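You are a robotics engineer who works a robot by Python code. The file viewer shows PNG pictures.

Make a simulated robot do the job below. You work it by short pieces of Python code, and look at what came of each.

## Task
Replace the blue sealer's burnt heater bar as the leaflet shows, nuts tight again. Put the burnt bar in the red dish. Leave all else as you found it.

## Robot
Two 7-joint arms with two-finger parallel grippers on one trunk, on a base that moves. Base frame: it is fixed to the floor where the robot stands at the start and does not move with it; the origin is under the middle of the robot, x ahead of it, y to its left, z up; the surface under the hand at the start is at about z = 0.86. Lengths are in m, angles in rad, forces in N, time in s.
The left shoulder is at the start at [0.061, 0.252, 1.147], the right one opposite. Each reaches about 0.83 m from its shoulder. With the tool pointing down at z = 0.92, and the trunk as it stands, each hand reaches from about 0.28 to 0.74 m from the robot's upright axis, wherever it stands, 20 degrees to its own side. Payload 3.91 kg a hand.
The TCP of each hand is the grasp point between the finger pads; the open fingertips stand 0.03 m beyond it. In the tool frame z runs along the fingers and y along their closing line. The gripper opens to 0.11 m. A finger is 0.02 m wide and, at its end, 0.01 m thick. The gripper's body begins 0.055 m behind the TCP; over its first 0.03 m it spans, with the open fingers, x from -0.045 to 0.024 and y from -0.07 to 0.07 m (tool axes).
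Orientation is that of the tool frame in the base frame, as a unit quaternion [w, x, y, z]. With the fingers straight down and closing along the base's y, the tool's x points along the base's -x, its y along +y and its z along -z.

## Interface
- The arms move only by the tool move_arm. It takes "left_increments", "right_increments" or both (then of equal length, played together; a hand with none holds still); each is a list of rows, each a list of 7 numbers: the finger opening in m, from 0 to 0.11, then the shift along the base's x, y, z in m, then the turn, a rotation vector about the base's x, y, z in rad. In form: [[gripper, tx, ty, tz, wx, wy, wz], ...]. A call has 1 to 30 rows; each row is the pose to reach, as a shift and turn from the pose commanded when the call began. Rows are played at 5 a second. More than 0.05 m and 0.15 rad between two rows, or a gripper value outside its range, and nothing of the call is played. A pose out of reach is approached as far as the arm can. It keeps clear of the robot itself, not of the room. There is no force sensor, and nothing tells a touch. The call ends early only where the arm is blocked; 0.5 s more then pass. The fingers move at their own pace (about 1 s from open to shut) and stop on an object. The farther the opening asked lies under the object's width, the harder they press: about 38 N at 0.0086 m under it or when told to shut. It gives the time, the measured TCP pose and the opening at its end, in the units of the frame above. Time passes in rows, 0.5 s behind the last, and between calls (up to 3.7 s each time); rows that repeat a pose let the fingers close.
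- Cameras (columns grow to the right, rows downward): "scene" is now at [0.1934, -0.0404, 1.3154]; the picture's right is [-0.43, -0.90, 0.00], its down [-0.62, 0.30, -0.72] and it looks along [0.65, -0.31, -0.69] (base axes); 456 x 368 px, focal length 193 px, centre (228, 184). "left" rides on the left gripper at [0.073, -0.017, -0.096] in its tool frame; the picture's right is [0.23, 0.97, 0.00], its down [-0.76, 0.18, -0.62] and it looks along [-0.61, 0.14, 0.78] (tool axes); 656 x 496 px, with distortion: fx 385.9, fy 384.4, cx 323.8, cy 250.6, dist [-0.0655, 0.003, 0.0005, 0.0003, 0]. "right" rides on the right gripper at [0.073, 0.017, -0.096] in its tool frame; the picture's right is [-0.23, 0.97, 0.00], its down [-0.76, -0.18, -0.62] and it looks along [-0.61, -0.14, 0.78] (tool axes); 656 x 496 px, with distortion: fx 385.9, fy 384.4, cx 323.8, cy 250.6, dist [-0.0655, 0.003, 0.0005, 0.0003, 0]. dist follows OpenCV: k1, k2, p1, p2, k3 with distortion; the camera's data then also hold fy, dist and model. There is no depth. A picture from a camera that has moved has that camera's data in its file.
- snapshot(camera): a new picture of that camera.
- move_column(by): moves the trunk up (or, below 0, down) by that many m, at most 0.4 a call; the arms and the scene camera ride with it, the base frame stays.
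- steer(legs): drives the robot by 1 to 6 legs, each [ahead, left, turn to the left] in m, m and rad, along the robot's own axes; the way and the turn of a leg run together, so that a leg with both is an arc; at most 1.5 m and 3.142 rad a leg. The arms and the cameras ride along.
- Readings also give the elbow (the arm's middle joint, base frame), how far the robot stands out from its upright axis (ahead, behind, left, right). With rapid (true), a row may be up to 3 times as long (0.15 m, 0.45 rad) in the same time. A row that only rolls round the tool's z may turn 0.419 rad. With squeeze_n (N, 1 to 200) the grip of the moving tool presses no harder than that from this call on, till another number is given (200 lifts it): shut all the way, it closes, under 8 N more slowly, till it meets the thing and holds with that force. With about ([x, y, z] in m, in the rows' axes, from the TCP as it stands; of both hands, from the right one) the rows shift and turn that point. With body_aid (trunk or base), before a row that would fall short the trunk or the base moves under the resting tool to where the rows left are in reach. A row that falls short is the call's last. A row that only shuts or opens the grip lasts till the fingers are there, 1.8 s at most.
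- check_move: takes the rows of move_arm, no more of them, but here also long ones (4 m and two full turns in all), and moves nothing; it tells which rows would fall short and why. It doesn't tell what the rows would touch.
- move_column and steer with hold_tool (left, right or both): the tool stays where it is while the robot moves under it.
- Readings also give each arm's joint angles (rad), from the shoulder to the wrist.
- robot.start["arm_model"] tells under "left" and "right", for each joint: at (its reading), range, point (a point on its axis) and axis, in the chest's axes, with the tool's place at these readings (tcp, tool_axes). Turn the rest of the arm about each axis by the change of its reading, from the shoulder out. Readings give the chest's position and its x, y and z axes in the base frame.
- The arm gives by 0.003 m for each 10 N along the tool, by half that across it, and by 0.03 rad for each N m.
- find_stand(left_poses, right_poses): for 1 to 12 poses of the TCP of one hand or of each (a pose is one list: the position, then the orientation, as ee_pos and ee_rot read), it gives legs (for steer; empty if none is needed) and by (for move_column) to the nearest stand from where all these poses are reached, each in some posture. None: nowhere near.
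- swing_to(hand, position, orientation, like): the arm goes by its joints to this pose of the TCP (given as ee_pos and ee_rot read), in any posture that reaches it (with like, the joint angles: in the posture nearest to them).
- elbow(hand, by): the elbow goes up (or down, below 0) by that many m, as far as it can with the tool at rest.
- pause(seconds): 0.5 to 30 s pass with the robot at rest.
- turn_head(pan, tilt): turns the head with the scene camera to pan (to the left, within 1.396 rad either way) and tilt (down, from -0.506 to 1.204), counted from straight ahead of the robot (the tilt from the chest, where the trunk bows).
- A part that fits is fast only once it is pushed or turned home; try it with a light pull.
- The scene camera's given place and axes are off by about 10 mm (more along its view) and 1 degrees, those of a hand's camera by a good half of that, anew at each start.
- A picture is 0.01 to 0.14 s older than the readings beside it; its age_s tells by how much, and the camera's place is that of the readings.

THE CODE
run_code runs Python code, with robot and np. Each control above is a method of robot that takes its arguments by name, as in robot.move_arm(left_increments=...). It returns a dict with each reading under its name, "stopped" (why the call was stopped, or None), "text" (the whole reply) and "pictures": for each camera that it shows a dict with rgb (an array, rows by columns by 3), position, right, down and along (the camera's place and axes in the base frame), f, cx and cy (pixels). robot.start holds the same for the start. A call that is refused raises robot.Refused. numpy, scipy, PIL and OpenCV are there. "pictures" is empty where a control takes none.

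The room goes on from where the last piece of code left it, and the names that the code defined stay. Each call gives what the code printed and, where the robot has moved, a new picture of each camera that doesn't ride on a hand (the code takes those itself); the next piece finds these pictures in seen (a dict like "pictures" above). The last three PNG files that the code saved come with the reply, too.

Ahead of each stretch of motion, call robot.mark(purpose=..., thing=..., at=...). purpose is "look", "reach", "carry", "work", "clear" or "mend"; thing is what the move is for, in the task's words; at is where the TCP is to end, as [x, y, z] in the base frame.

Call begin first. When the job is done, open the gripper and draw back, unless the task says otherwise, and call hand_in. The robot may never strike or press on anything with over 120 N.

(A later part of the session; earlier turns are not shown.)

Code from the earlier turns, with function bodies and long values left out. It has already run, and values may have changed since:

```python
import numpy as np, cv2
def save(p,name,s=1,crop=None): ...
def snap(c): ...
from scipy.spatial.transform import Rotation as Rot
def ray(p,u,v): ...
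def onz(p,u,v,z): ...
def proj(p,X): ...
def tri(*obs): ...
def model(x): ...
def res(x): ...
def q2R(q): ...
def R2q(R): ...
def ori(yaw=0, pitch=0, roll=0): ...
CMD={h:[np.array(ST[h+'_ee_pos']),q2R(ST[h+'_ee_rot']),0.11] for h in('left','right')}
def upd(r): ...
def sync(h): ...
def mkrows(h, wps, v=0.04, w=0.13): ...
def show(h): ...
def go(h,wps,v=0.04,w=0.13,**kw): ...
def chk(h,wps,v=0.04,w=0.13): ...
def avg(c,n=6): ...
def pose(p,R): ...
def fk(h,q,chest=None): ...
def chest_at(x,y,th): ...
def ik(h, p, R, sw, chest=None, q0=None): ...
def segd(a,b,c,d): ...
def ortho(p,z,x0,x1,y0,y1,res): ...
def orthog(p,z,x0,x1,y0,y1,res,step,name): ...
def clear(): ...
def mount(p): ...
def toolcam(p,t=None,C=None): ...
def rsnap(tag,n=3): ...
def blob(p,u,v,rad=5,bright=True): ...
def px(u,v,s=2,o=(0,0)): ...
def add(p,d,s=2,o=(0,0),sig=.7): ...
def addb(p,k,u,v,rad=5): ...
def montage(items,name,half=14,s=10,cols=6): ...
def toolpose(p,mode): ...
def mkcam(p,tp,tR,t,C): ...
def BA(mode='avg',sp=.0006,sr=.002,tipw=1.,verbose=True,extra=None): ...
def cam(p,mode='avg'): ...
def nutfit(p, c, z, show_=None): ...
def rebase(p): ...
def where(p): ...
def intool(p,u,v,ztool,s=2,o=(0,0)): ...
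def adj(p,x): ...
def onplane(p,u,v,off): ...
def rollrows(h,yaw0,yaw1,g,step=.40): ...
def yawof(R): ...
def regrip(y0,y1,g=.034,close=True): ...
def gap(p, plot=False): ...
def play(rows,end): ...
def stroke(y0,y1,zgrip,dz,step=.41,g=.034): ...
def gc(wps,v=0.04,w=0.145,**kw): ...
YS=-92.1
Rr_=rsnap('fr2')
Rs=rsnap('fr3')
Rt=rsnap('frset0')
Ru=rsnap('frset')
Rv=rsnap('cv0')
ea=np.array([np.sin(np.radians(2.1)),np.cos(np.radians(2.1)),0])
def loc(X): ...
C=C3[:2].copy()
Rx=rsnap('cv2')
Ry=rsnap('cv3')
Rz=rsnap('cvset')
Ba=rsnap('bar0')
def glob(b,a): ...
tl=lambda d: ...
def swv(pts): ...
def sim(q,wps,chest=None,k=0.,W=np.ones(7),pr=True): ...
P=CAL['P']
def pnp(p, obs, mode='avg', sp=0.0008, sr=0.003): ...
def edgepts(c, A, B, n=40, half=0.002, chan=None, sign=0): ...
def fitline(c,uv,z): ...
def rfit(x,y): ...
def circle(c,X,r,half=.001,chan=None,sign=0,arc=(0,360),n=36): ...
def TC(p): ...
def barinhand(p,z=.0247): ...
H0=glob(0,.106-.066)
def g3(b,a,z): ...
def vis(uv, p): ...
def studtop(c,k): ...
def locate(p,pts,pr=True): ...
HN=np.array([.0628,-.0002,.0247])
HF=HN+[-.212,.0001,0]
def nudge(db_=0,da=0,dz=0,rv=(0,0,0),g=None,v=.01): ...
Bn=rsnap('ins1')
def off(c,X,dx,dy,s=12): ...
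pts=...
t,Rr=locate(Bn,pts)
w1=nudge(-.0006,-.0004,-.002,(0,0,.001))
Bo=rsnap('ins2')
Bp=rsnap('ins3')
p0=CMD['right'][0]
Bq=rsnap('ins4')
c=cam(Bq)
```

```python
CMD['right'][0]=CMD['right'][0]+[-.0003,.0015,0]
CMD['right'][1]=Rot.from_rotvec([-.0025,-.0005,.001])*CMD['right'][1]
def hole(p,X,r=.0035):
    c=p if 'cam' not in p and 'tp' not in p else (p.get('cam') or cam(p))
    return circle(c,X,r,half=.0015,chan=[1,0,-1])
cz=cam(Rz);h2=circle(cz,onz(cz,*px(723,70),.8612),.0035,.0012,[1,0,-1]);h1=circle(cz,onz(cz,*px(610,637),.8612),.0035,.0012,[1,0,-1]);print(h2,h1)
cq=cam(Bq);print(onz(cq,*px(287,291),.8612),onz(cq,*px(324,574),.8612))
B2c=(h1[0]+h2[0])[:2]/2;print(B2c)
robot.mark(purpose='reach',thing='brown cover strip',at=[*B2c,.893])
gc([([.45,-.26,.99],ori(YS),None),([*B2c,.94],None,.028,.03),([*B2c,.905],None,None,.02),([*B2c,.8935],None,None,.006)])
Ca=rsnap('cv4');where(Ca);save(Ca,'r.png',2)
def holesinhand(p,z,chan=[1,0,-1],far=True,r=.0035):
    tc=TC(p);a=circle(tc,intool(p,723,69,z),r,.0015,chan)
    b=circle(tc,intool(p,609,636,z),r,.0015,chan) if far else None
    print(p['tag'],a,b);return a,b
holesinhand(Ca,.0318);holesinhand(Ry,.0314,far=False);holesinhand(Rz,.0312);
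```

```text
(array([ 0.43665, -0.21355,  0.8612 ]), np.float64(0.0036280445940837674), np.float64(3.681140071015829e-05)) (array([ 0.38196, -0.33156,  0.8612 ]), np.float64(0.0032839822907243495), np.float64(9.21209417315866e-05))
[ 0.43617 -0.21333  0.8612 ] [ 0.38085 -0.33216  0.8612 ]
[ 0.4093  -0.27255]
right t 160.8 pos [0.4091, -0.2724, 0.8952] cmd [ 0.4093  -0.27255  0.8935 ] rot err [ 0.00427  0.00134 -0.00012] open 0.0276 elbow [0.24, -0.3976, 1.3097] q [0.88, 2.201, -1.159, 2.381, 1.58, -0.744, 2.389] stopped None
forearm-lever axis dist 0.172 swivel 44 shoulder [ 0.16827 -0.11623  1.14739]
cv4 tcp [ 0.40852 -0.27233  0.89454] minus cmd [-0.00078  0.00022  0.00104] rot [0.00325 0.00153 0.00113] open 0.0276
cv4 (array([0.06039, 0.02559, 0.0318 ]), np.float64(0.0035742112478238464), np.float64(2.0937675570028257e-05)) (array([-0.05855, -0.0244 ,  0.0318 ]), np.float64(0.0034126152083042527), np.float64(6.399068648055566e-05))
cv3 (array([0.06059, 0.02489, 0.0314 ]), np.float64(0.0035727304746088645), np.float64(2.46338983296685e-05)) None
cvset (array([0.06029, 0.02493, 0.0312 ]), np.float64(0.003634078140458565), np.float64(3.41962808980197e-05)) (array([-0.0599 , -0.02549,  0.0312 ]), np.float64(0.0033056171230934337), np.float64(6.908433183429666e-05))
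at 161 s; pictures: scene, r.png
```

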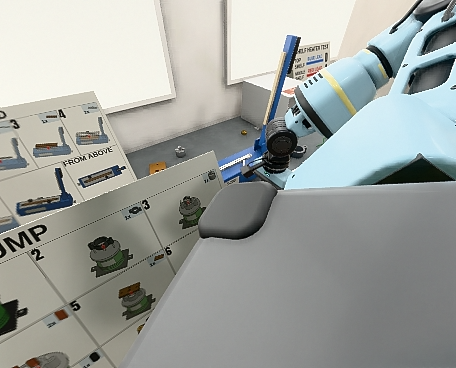

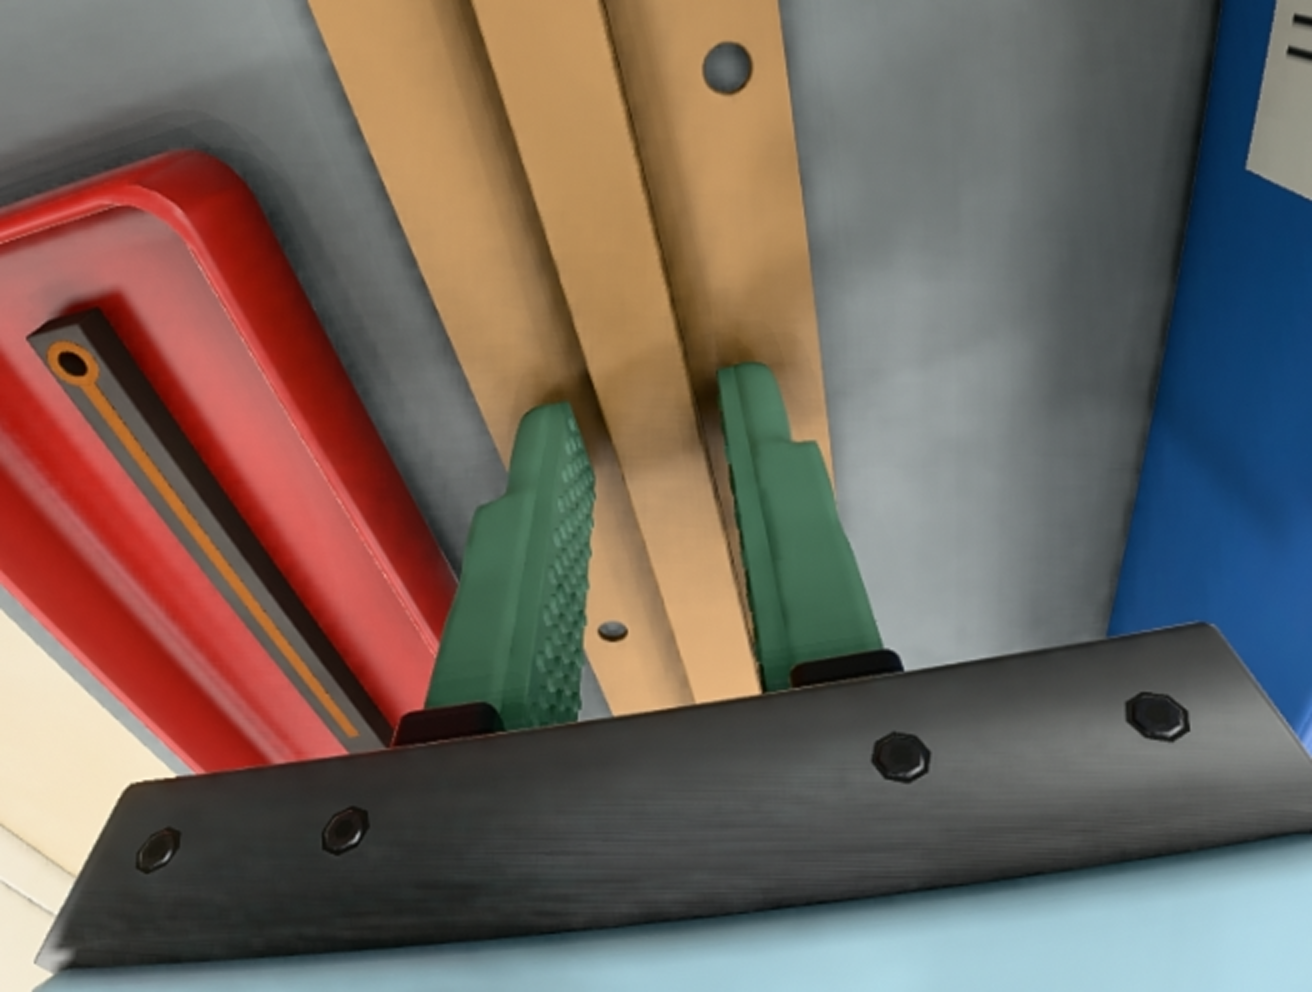

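```python
gc([nudge(.0004,0,-.0013,g=.026),(None,None,0.)],squeeze_n=24)
robot.mark(purpose='carry',thing='brown cover strip',at=[*C,.958])
gc([([*B2c,.905],None,None,.007),([.415,-.268,.955],None,None,.03),([.46,-.245,.992],None,None),([*C,.992],None,None),([*C,.982],None,None,.01)])
Cb=rsnap('cv5');where(Cb);save(Cb,'r.png',2);holesinhand(Cb,.0314,far=False)
c=cam(Cb);montage([(Cb,k,proj(c,P[k])) for k in('s2','plug')],'m.png',half=16,s=12,cols=4)
```

```text
right t 161.7 pos [0.4088, -0.2724, 0.8924] cmd [ 0.4097  -0.27257  0.8922 ] rot err [0.00427 0.00134 0.00271] open 0.0168 elbow [0.2413, -0.3996, 1.3079] q [0.876, 2.194, -1.157, 2.377, 1.574, -0.742, 2.393] stopped None
forearm-lever axis dist 0.172 swivel 44 shoulder [ 0.16817 -0.11623  1.14741]
right t 164.2 pos [0.558, -0.2202, 0.9832] cmd [ 0.55636 -0.221    0.982  ] rot err [0.00427 0.00134 0.00271] open 0.0168 elbow [0.3217, -0.3913, 1.266] q [0.586, 1.95, -0.363, 1.965, 1.854, -1.241, 2.323] stopped None
forearm-lever axis dist 0.132 swivel 66 shoulder [ 0.16749 -0.11602  1.14927]
cv5 tcp [ 0.55783 -0.21981  0.98316] minus cmd [0.00147 0.00119 0.00116] rot [0.00366 0.00186 0.00314] open 0.0168
cv5 (array([0.05981, 0.02499, 0.0314 ]), np.float64(0.0035851153902813865), np.float64(2.804001821874532e-05)) None
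at 164 s; pictures: scene, r.png, m.png
```

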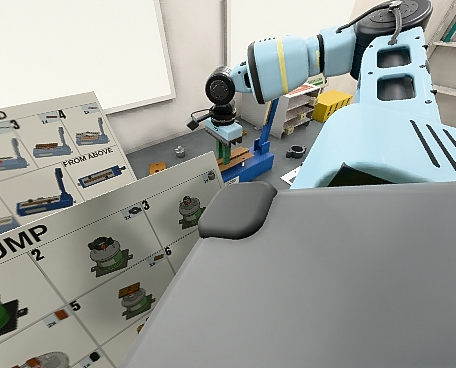

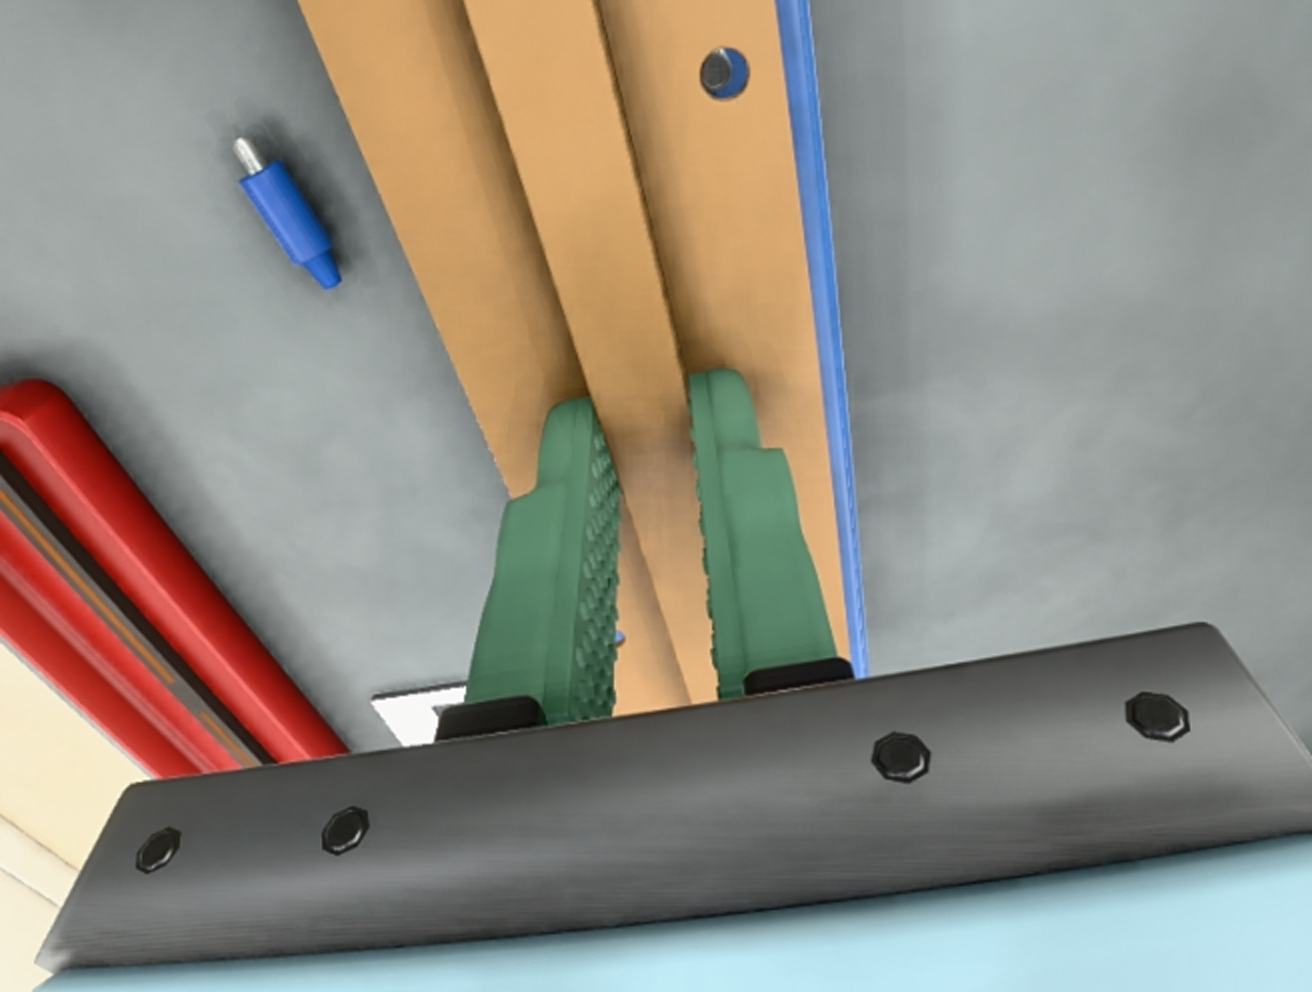

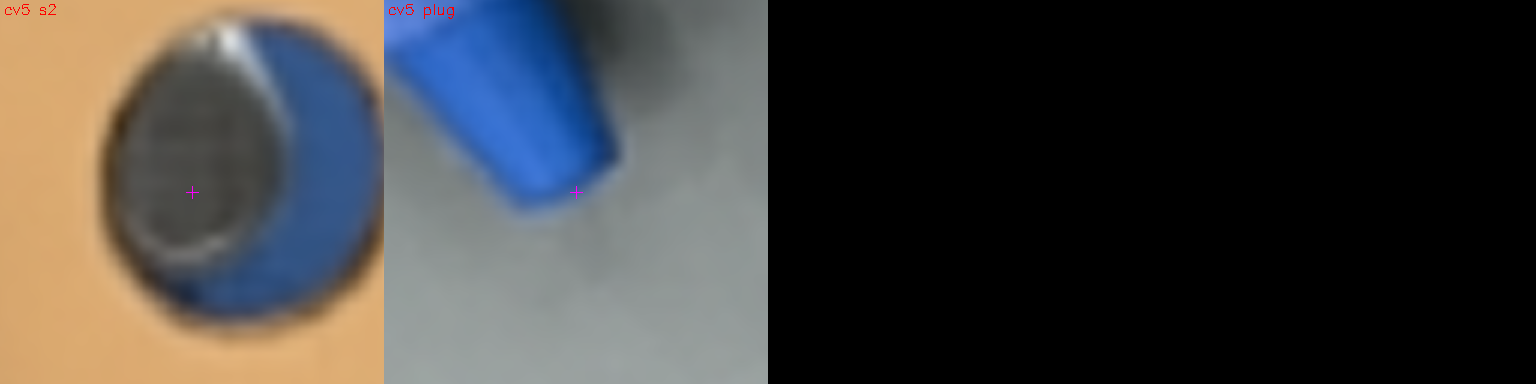

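```python
t,Rr,f=pnp(Cb,[(P['s2'],proj(c,P['s2'])+np.array([-7,-5])/12,.4),(P['plug'],proj(c,P['plug'])+np.array([-5,-5])/12,.8)])
hl=loc(t+Rr.apply([.0598,.025,.0314]));hf=loc(t+Rr.apply([-.0602,-.025,.0314]));print(hl,hf)
e=(hl+hf)/2
robot.mark(purpose='work',thing='brown cover strip',at=[*C,.957])
gc([nudge(-e[0],-e[1],-.002,(-.004,-.0015,-.0035)),nudge(-e[0],-e[1],-.003,(-.004,-.0015,-.0035))])
Cc_=rsnap('cv6');where(Cc_)
c=cam(Cc_);montage([(Cc_,k,proj(c,P[k])) for k in('s2','plug')],'m.png',half=16,s=12,cols=4)
```

```text
[0.02633 0.06108 0.95197] [-0.02327 -0.05909  0.95167]
right t 164.9 pos [0.5544, -0.2215, 0.9801] cmd [ 0.5548  -0.22194  0.979  ] rot err [0.00827 0.00283 0.00621] open 0.0168 elbow [0.3164, -0.3904, 1.2653] q [0.602, 1.955, -0.393, 1.976, 1.852, -1.227, 2.321] stopped None
forearm-lever axis dist 0.132 swivel 65 shoulder [ 0.16788 -0.11592  1.14911]
cv6 tcp [ 0.55513 -0.22132  0.97973] minus cmd [0.00033 0.00062 0.00073] rot [0.00733 0.00299 0.00549] open 0.0168
at 165 s; pictures: scene, m.png
```

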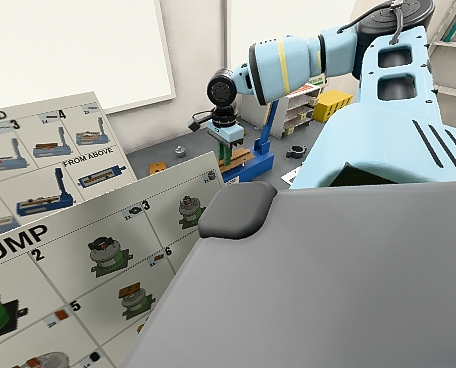

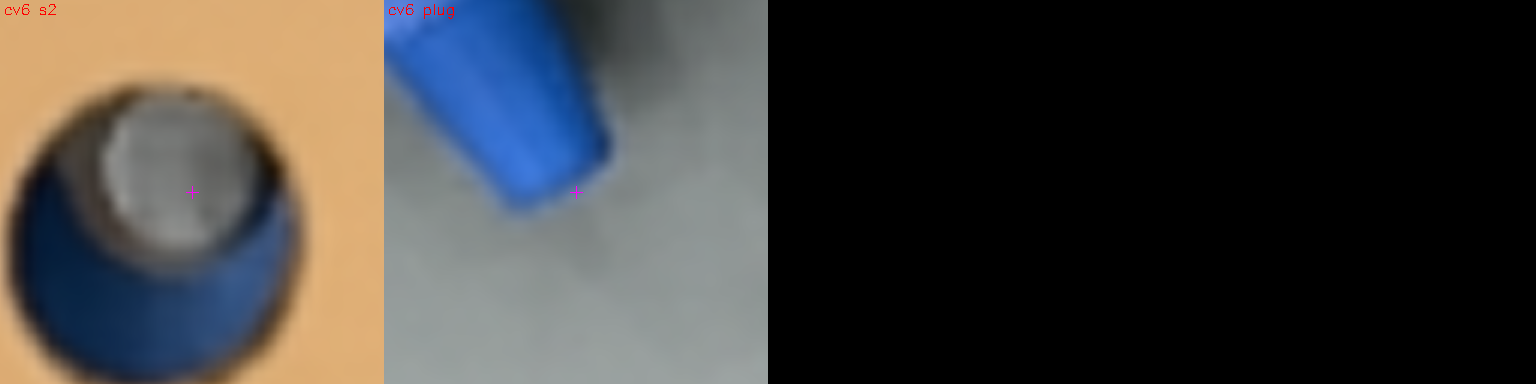

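```python
t,Rr,f=pnp(Cc_,[(P['s2'],proj(c,P['s2'])+np.array([-12,-24])/12,.4),(P['plug'],proj(c,P['plug'])+np.array([-12,-10])/12,.8)])
hl=loc(t+Rr.apply([.0598,.025,.0314]));hf=loc(t+Rr.apply([-.0602,-.025,.0314]));print(hl,hf,(Rr*ori(YS).inv()).as_rotvec(),f)
```

```text
[0.02382 0.05896 0.94848] [-0.02596 -0.06113  0.94818] [0.00301 0.00105 0.00181] [ 0.02044  0.10076  0.15358 -0.03872  0.19634 -0.77274  0.00282 -0.106
 -0.14775 -0.0601 ]
at 165 s; pictures: none, as the robot has not moved
```

```python
gc([nudge(.0008,.0009,-.0003),nudge(.0008,.0009,-.001),nudge(.0008,.0009,-.0085,v=.0015)])
Cd=rsnap('cv7');where(Cd);holesinhand(Cd,.0314,far=False);save(Cd,'r.png',2)
```

```text
right t 166.6 pos [0.5584, -0.2211, 0.9688] cmd [ 0.55563 -0.22107  0.9705 ] rot err [0.00827 0.00283 0.00621] open 0.0168 elbow [0.3184, -0.3935, 1.2605] q [0.583, 1.939, -0.391, 1.974, 1.831, -1.213, 2.33] stopped None
forearm-lever axis dist 0.130 swivel 65 shoulder [ 0.16788 -0.11592  1.14911]
cv7 tcp [ 0.55758 -0.22097  0.96917] minus cmd [ 0.00194  0.0001  -0.00133] rot [0.00747 0.00325 0.00642] open 0.0168
cv7 (array([0.05968, 0.02514, 0.0314 ]), np.float64(0.003771069430893284), np.float64(3.4969063729484075e-05)) None
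at 167 s; pictures: scene, r.png
```

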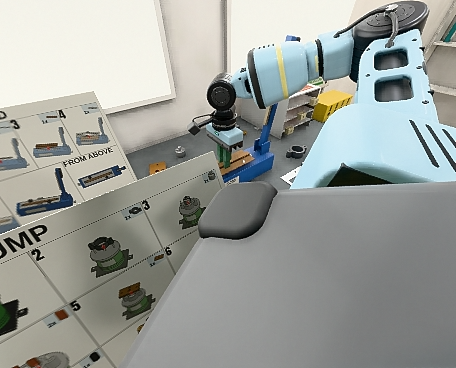

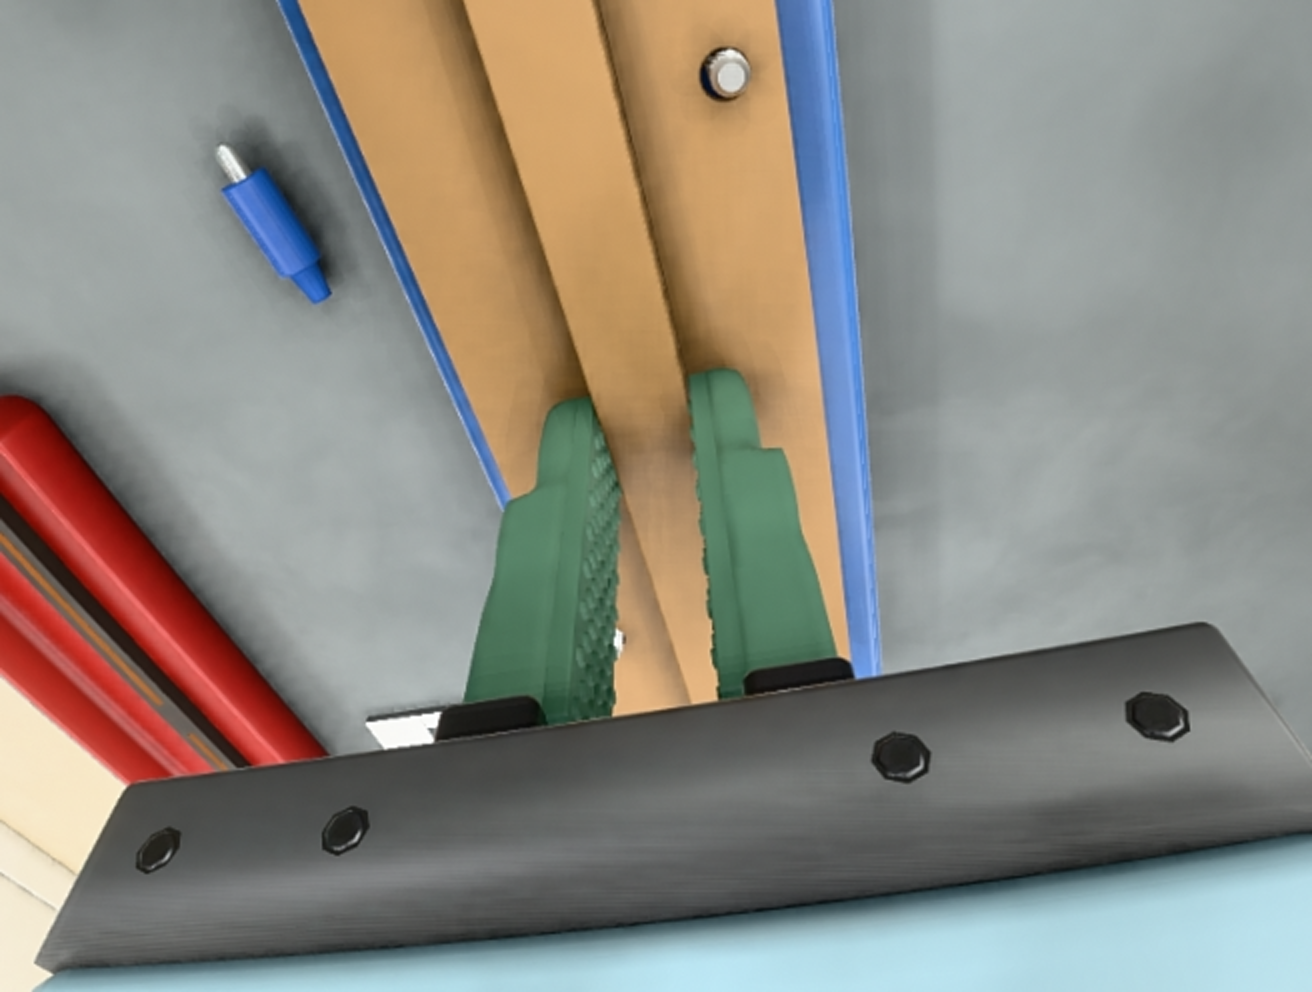

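```python
gc([nudge(0,.0003,-.0138,v=.0025)])
Ce=rsnap('cv8');where(Ce);holesinhand(Ce,.0314,far=False)
montage([(Rx,'before',px(730,80)),(Ce,'now',px(730,80)),(Rx,'before',px(620,660)),(Ce,'now',px(620,660))],'m.png',half=26,s=8,cols=4)
```

```text
right t 168.0 pos [0.5572, -0.2211, 0.9565] cmd [ 0.55564 -0.22077  0.9567 ] rot err [0.00827 0.00283 0.00621] open 0.0168 elbow [0.3238, -0.3948, 1.2576] q [0.567, 1.922, -0.401, 1.976, 1.806, -1.194, 2.339] stopped None
forearm-lever axis dist 0.127 swivel 65 shoulder [ 0.16769 -0.11592  1.14924]
cv8 tcp [ 0.5567  -0.22136  0.95681] minus cmd [ 0.00106 -0.00059  0.00011] rot [0.00706 0.0035  0.00637] open 0.0168
cv8 (array([0.05952, 0.02536, 0.0314 ]), np.float64(0.0040067365088678735), np.float64(8.710585180594877e-05)) None
at 168 s; pictures: scene, m.png
```

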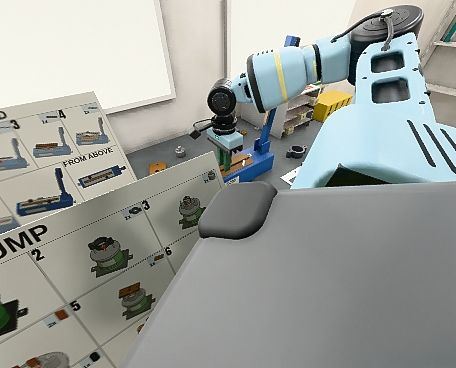

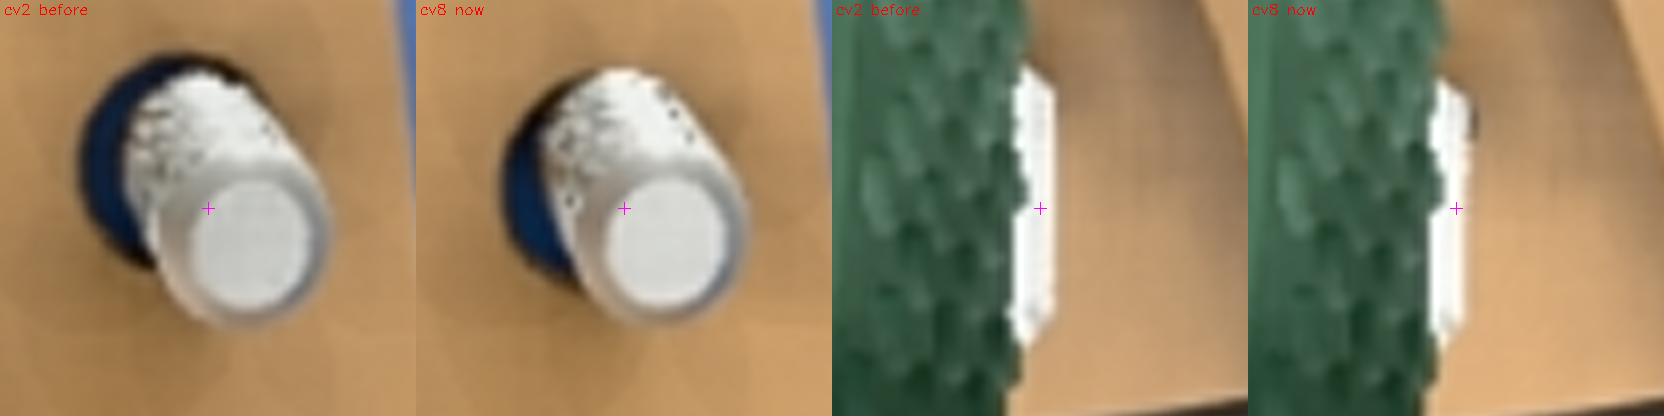

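```python
robot.mark(purpose='clear',thing='brown cover strip',at=[*C,.995])
gc([nudge(0,0,-.0005),(None,None,.028),([*C,.975],None,.03,.012),([*C,.995],ori(YS),.034)])
Cf=rsnap('cv9');where(Cf);save(Cf,'r0.png',2)
montage([(Rv,'before',px(660,600)),(Cf,'now',px(660,600))],'m.png',half=55,s=7,cols=2)
cu=cam(Ru);h2=circle(cu,onz(cu,*px(720,75),.863),.0035,.0012);h1=circle(cu,onz(cu,*px(607,641),.863),.0035,.0012);print(h2,h1)
B1c=(h1[0]+h2[0])[:2]/2;print(B1c)
for p in(Rs,Rt,Ru): holesinhand(p,.0315,chan=None)
```

```text
right t 169.8 pos [0.557, -0.2221, 0.9958] cmd [ 0.55636 -0.221    0.995  ] rot err [0.00427 0.00134 0.00271] open 0.034 elbow [0.3146, -0.3897, 1.2717] q [0.616, 1.97, -0.368, 1.967, 1.88, -1.26, 2.311] stopped None
forearm-lever axis dist 0.135 swivel 66 shoulder [ 0.16798 -0.11602  1.14911]
cv9 tcp [ 0.55614 -0.22147  0.99553] minus cmd [-0.00022 -0.00048  0.00053] rot [0.00333 0.00174 0.00243] open 0.034
(array([ 0.43694, -0.45572,  0.863  ]), np.float64(0.003795304231754144), np.float64(1.6055368237531892e-05)) (array([ 0.38212, -0.57373,  0.863  ]), np.float64(0.003662895006945948), np.float64(5.3834060647517824e-05))
[ 0.40953 -0.51472]
fr3 (array([0.0606, 0.0252, 0.0315]), np.float64(0.0037890872580453095), np.float64(4.455860351249354e-05)) (array([-0.05971, -0.02568,  0.0315 ]), np.float64(0.003714496276357614), np.float64(6.559586714859022e-05))
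frset0 (array([0.06049, 0.02513, 0.0315 ]), np.float64(0.0037998902673743603), np.float64(3.431604501578467e-05)) (array([-0.05984, -0.0257 ,  0.0315 ]), np.float64(0.003714689934962741), np.float64(6.63453946855349e-05))
frset (array([0.05949, 0.02449, 0.0315 ]), np.float64(0.003836073356936144), np.float64(2.1602403362726372e-05)) (array([-0.0618 , -0.02671,  0.0315 ]), np.float64(0.0037153770824103326), np.float64(5.9909138938998034e-05))
at 170 s; pictures: scene, r0.png, m.png
```

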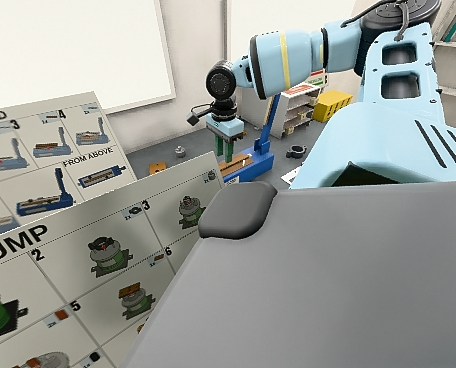

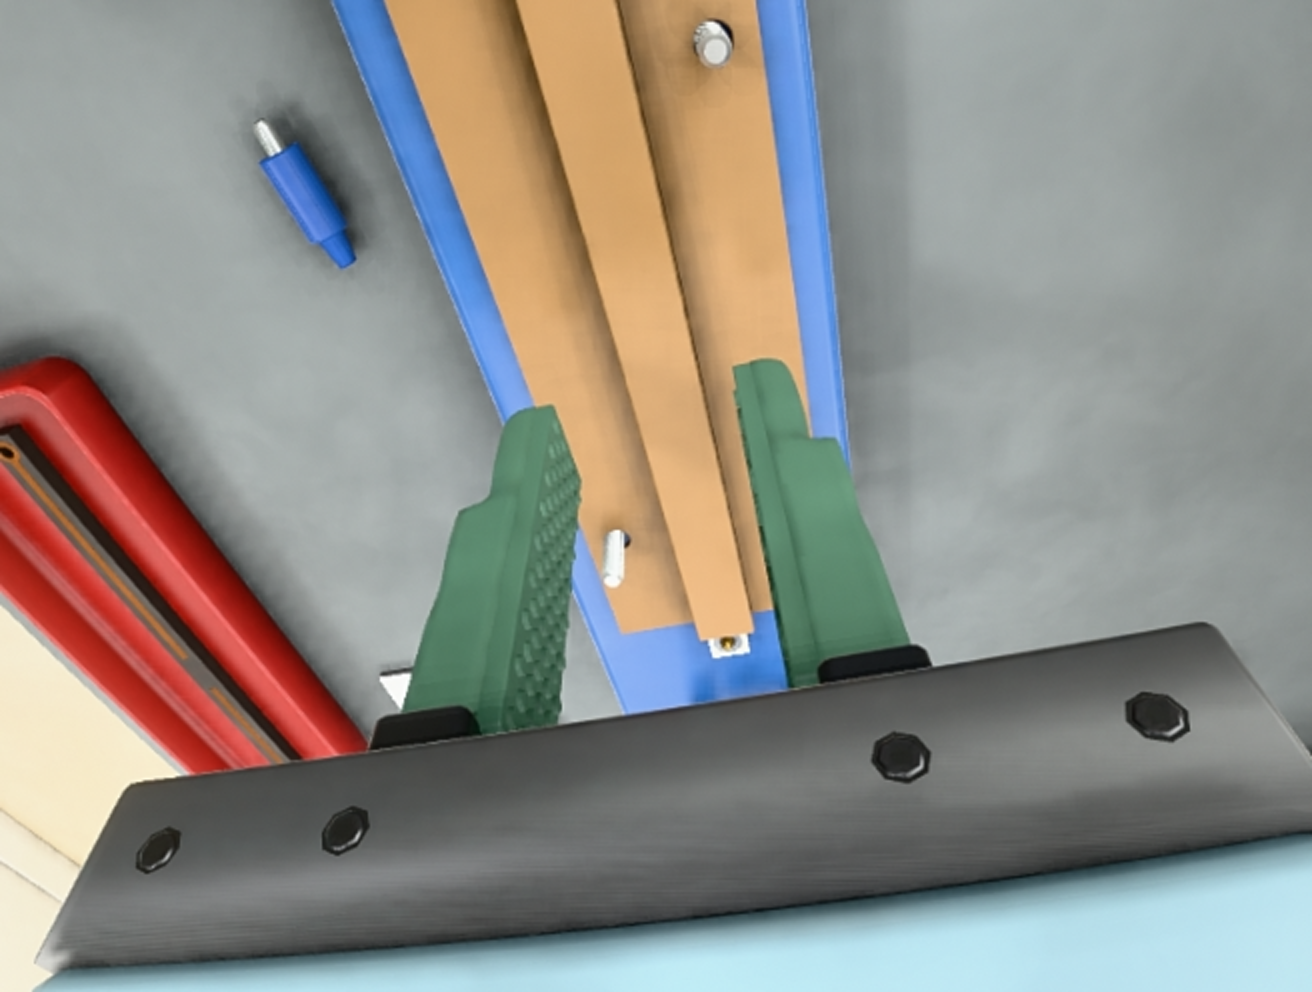

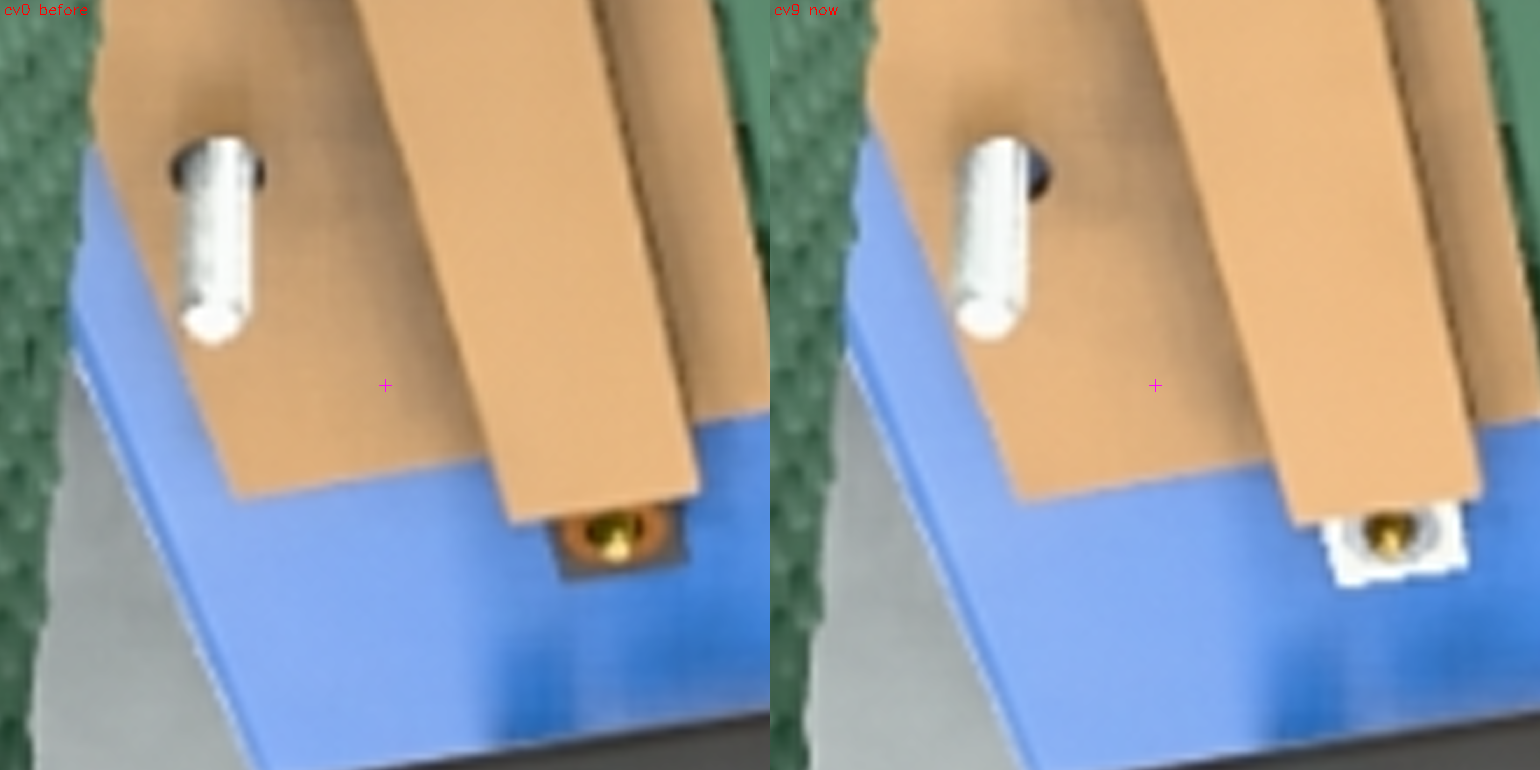

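```python
CMD['right'][1]=Rot.from_rotvec([.003,.001,.002])*CMD['right'][1]
robot.mark(purpose='reach',thing='clamp frame',at=[*B1c,.894])
gc([([.46,-.28,1.0],ori(YS),.05),([.415,-.41,.98],None,.07),([*B1c,.935],None,.088),([*B1c,.905],None,None,.016),([*B1c,.8942],None,None,.006)])
Fa=rsnap('fr4');where(Fa);save(Fa,'r.png',2);holesinhand(Fa,.0315,chan=None);
```

```text
right t 173.1 pos [0.4094, -0.5145, 0.8939] cmd [ 0.40953 -0.51472  0.8942 ] rot err [-0.00278  0.00288 -0.00156] open 0.088 elbow [0.1741, -0.4304, 1.2648] q [1.299, 2.224, -1.637, 1.693, 1.997, -0.909, 1.381] stopped None
forearm-lever axis dist 0.180 swivel 46 shoulder [ 0.16807 -0.11733  1.14791]
fr4 tcp [ 0.40917 -0.51475  0.89382] minus cmd [-0.00037 -0.00003 -0.00038] rot [-0.00245  0.00338 -0.00167] open 0.088
fr4 (array([0.05908, 0.02506, 0.0315 ]), np.float64(0.003839004408864225), np.float64(3.443263251990628e-05)) (array([-0.06131, -0.02526,  0.0315 ]), np.float64(0.0036820264614117453), np.float64(4.132013387119155e-05))
at 173 s; pictures: scene, r.png
```

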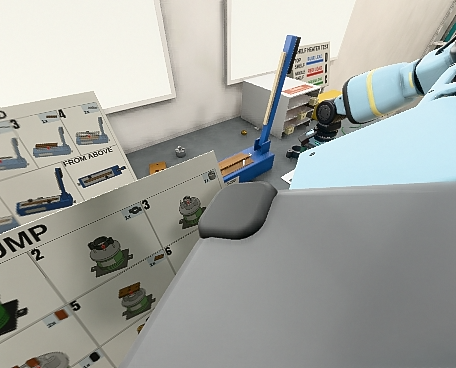

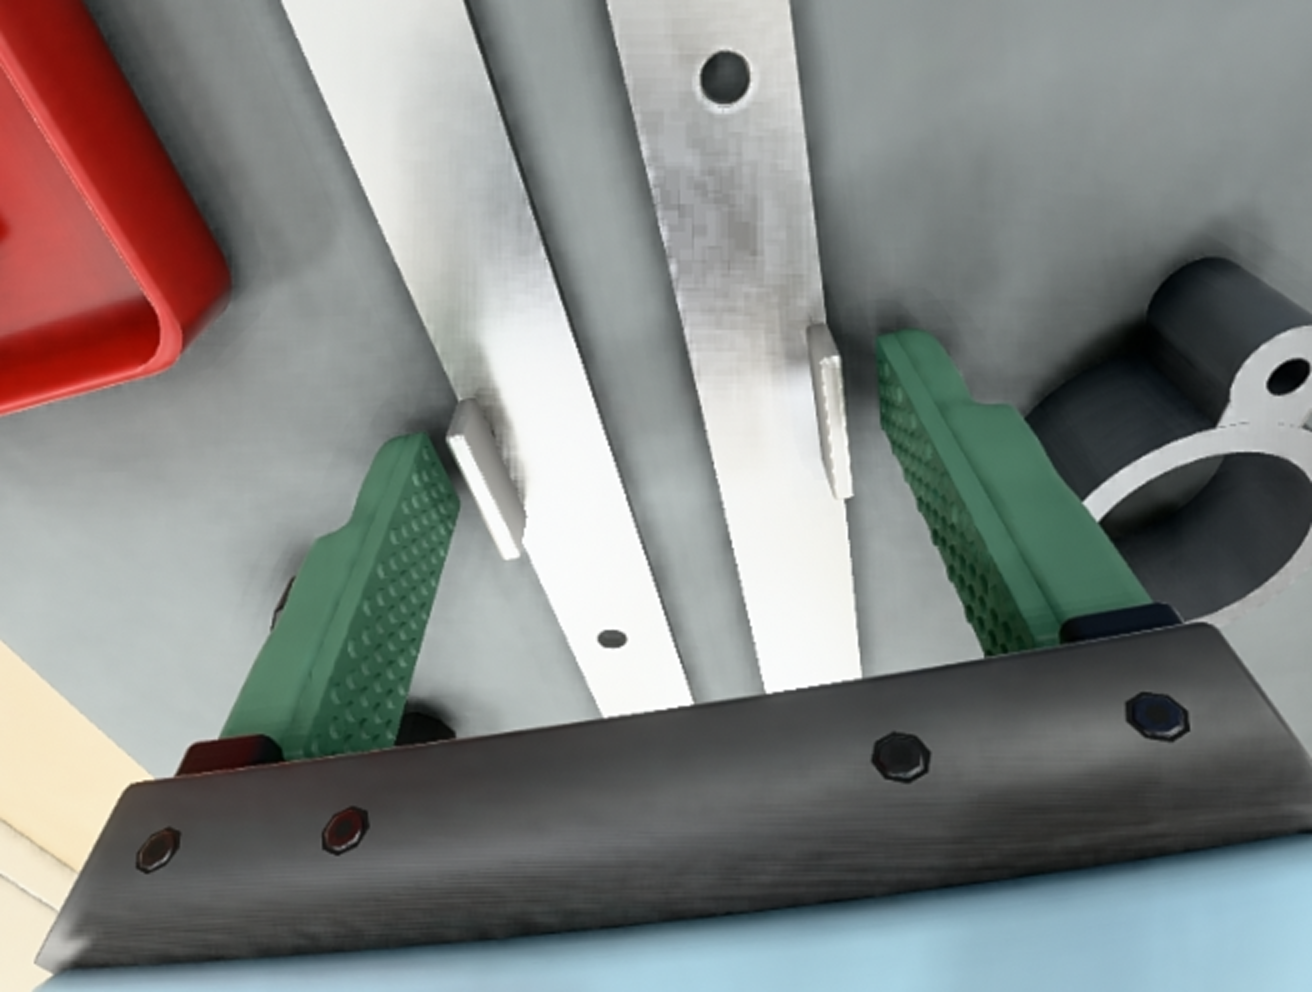

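```python
gc([(None,None,0.)],squeeze_n=200)
robot.mark(purpose='carry',thing='clamp frame',at=[*C,.962])
Ct=C+.0011*ea[:2]
gc([([*B1c,.905],None,None,.006),([.412,-.48,.945],None,None,.03),([.425,-.33,.99],None,None),([.46,-.232,.997],None,None),([.51,Ct[1],.997],None,None),([*Ct,.994],None,None,.03),([*Ct,.984],None,None,.006)])
Fb=rsnap('fr5');where(Fb);save(Fb,'r.png',2);hh=holesinhand(Fb,.0315,chan=None)
c=cam(Fb);montage([(Fb,k,proj(c,P[k])) for k in('s2','plug','s1')],'m.png',half=16,s=12,cols=4)
```

```text
right t 174.1 pos [0.4094, -0.5145, 0.8938] cmd [ 0.40953 -0.51472  0.8942 ] rot err [-0.00278  0.00288 -0.00295] open 0.0712 elbow [0.1741, -0.4304, 1.2648] q [1.299, 2.224, -1.637, 1.693, 1.997, -0.909, 1.382] stopped None
forearm-lever axis dist 0.180 swivel 46 shoulder [ 0.16807 -0.11733  1.14791]
right t 178.0 pos [0.559, -0.22, 0.9832] cmd [ 0.5564 -0.2199  0.984 ] rot err [ 0.00005  0.00283 -0.00577] open 0.0712 elbow [0.3171, -0.3917, 1.2653] q [0.595, 1.957, -0.367, 1.97, 1.857, -1.243, 2.33] stopped None
forearm-lever axis dist 0.133 swivel 65 shoulder [ 0.16796 -0.11623  1.14743]
fr5 tcp [ 0.55872 -0.22016  0.98303] minus cmd [ 0.00232 -0.00026 -0.00097] rot [-0.00087  0.00226 -0.00519] open 0.0712
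fr5 (array([0.05906, 0.02496, 0.0315 ]), np.float64(0.003795838093411546), np.float64(5.5590676477379655e-05)) (array([-0.0614 , -0.02536,  0.0315 ]), np.float64(0.003673238739618493), np.float64(5.458177849371128e-05))
at 178 s; pictures: scene, r.png, m.png
```

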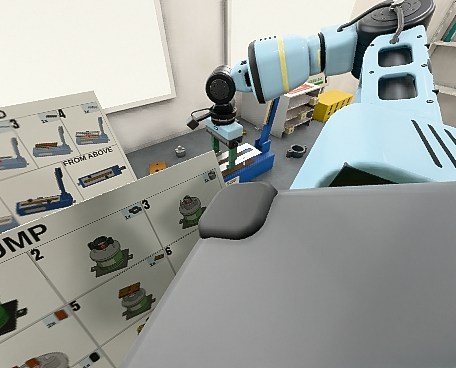

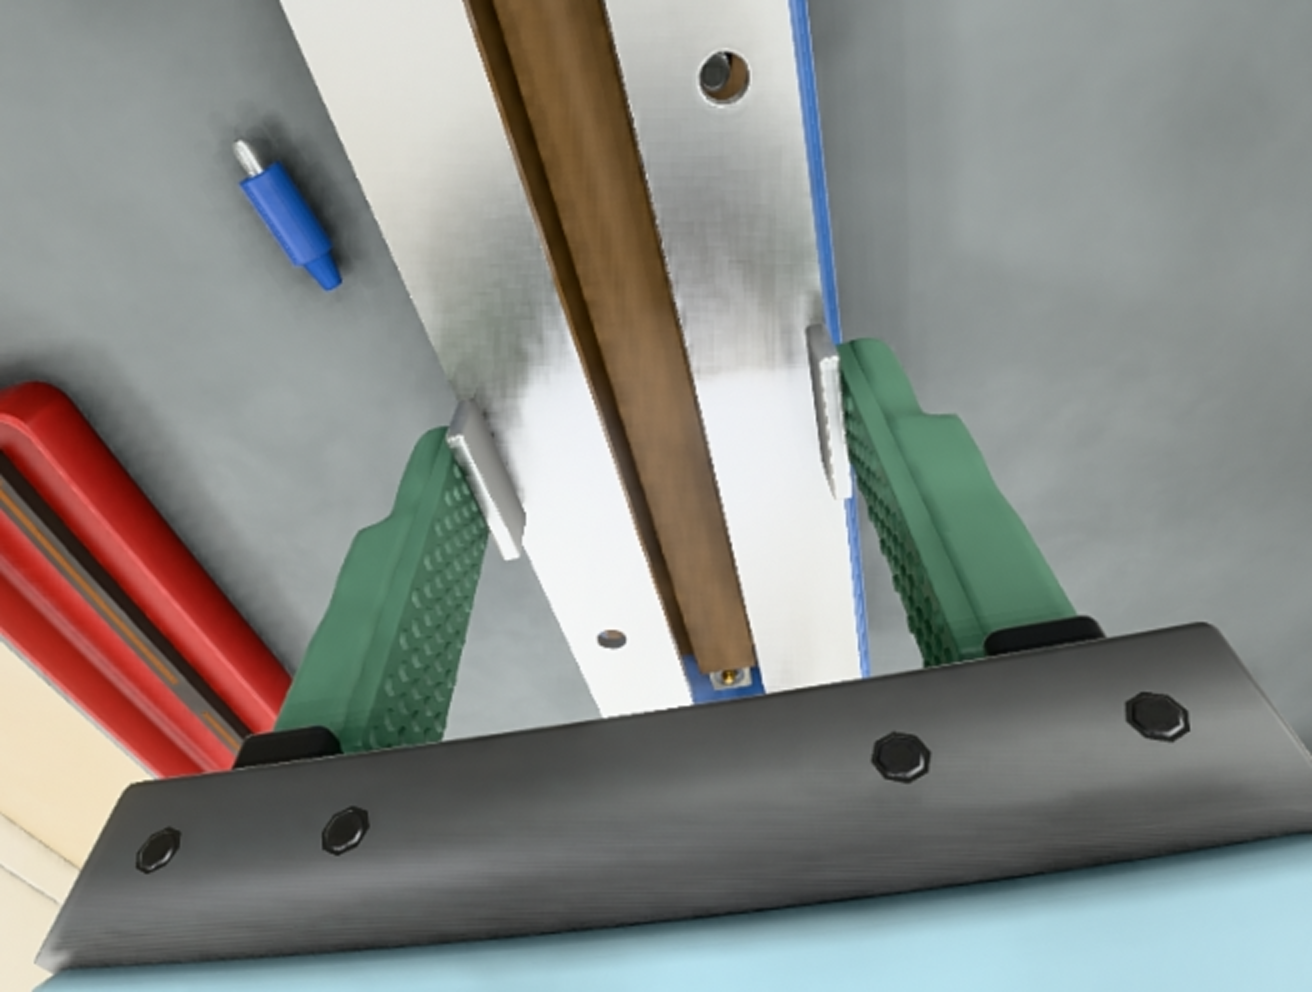

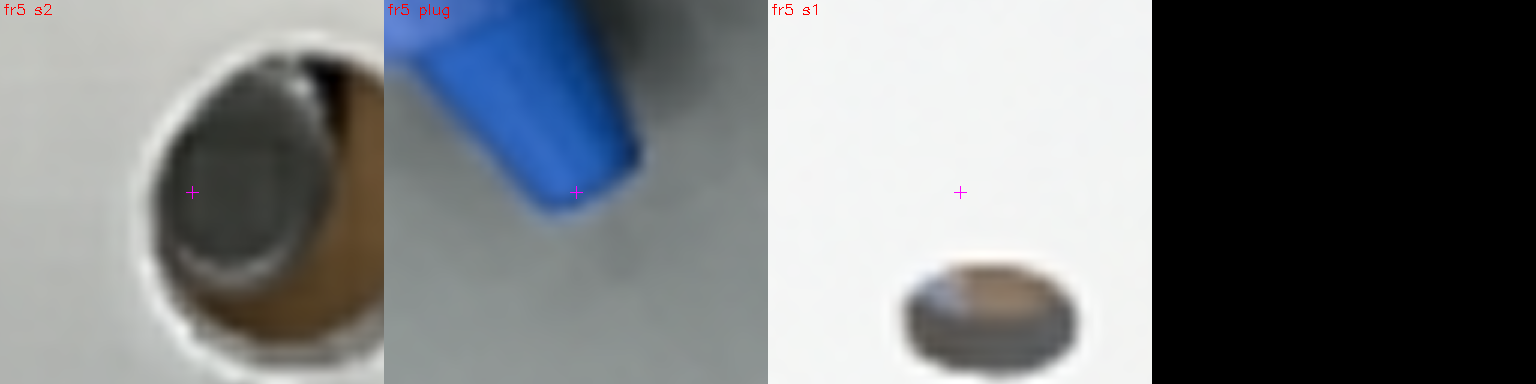

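```python
P['pinRt']=g3(0,-.106,.933)
t,Rr,f=pnp(Fb,[(P['s2'],proj(c,P['s2'])+np.array([36,11])/12,.4),(P['plug'],proj(c,P['plug'])+np.array([18,-3])/12,.8),(P['pinRt'],np.array(px(730,677)),.7)])
hl=loc(t+Rr.apply(hh[0][0]));hf=loc(t+Rr.apply(hh[1][0]));print(hl,hf,(Rr*ori(YS).inv()).as_rotvec(),f)
```

```text
[0.02665 0.06026 0.95119] [-0.02422 -0.05996  0.9515 ] [-0.00111  0.00323 -0.00459] [-0.07928 -0.1689   0.13515  0.58588 -0.4389  -0.18184 -0.98592  0.57284
 -0.2333  -0.07984  0.32132  0.19874]
at 178 s; pictures: none, as the robot has not moved
```

```python
robot.mark(purpose='work',thing='clamp frame',at=[*C,.9615])
rv=(0,0,.005)
gc([nudge(-.0009,-.0001,-.001,rv),nudge(-.0009,-.0001,-.002,rv),nudge(-.0009,-.0001,-.012,rv,v=.002)])
Fc=rsnap('fr6');where(Fc);save(Fc,'r.png',2)
```

```text
right t 179.6 pos [0.5562, -0.2189, 0.9716] cmd [ 0.5555  -0.21997  0.972  ] rot err [-0.00004 -0.00283 -0.00229] open 0.0712 elbow [0.3202, -0.3902, 1.2595] q [0.588, 1.944, -0.386, 1.981, 1.833, -1.216, 2.335] stopped None
forearm-lever axis dist 0.131 swivel 65 shoulder [ 0.16786 -0.11623  1.14744]
fr6 tcp [ 0.5551  -0.21874  0.97128] minus cmd [-0.0004   0.00123 -0.00072] rot [ 0.00013 -0.00188 -0.00178] open 0.0712
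at 180 s; pictures: scene, r.png
```

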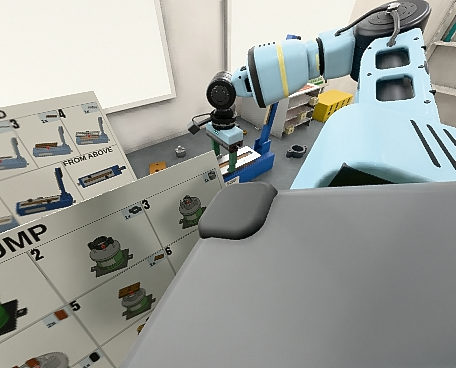

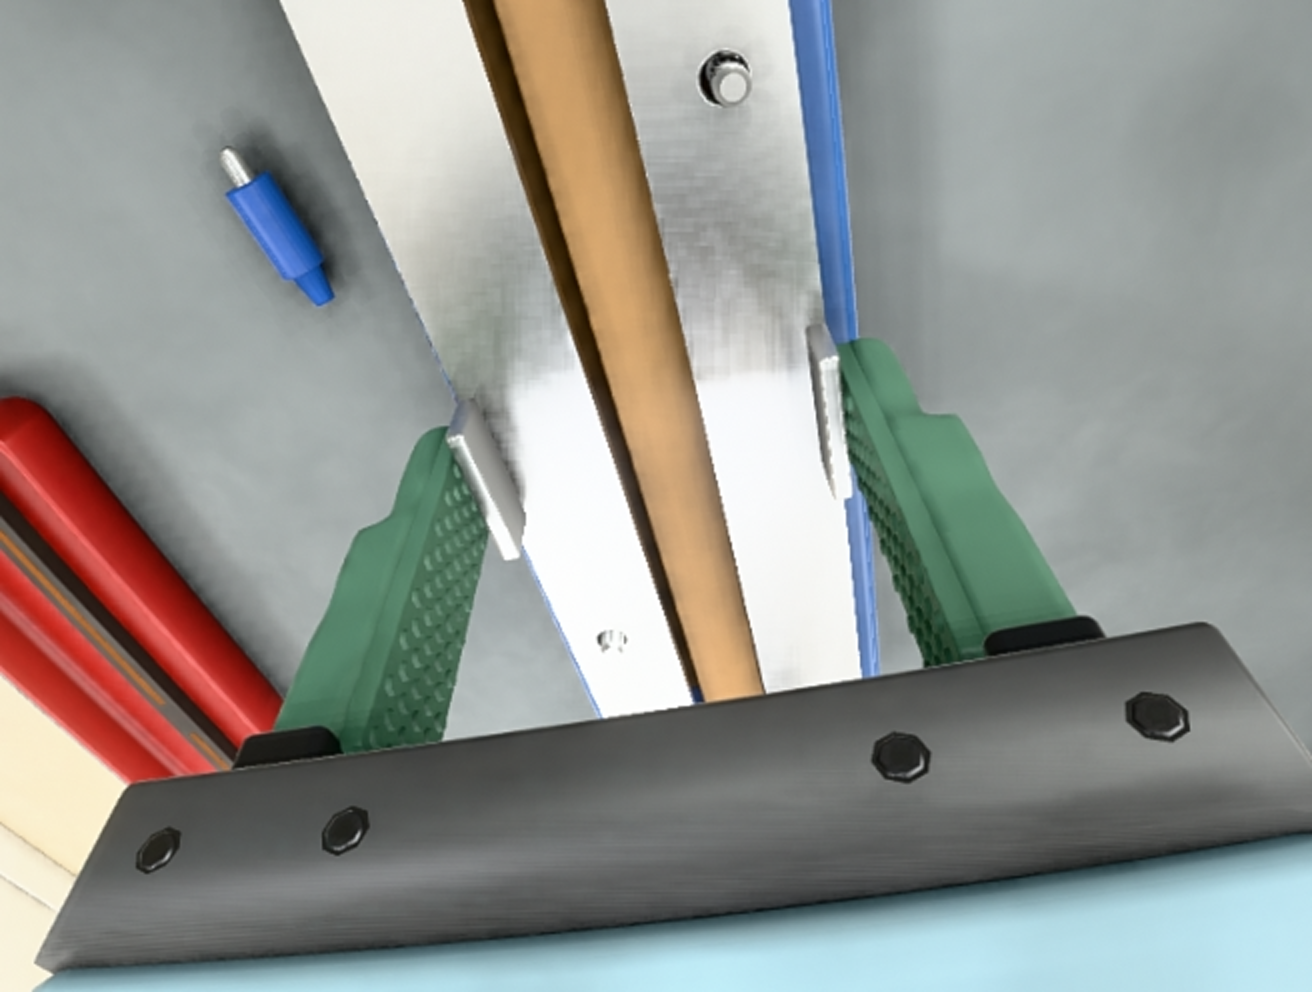

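```python
gc([nudge(.0007,-.0003,-.001),nudge(.0007,-.0003,-.0118,v=.002)])
Fd=rsnap('fr7');where(Fd);save(Fd,'r.png',2);holesinhand(Fd,.0315,chan=None)
montage([(Rr_,'before',px(730,80)),(Fd,'now',px(730,80)),(Rr_,'before',px(612,655)),(Fd,'now',px(612,655))],'m.png',half=26,s=8,cols=4)
```

```text
right t 181.4 pos [0.5574, -0.2202, 0.9617] cmd [ 0.55619 -0.22029  0.9602 ] rot err [-0.00561  0.00292  0.00054] open 0.0712 elbow [0.3234, -0.3914, 1.2544] q [0.567, 1.927, -0.386, 1.976, 1.81, -1.21, 2.337] stopped None
forearm-lever axis dist 0.128 swivel 65 shoulder [ 0.16779 -0.11601  1.14657]
fr7 tcp [ 0.55718 -0.22004  0.96158] minus cmd [0.00099 0.00025 0.00138] rot [-0.0049   0.00273  0.00172] open 0.0712
fr7 (array([0.05875, 0.02488, 0.0315 ]), np.float64(0.003949429958618286), np.float64(0.00015304866341596347)) (array([-0.0614 , -0.02551,  0.0315 ]), np.float64(0.003876802577823069), np.float64(0.00014711185898450756))
at 181 s; pictures: scene, r.png, m.png
```

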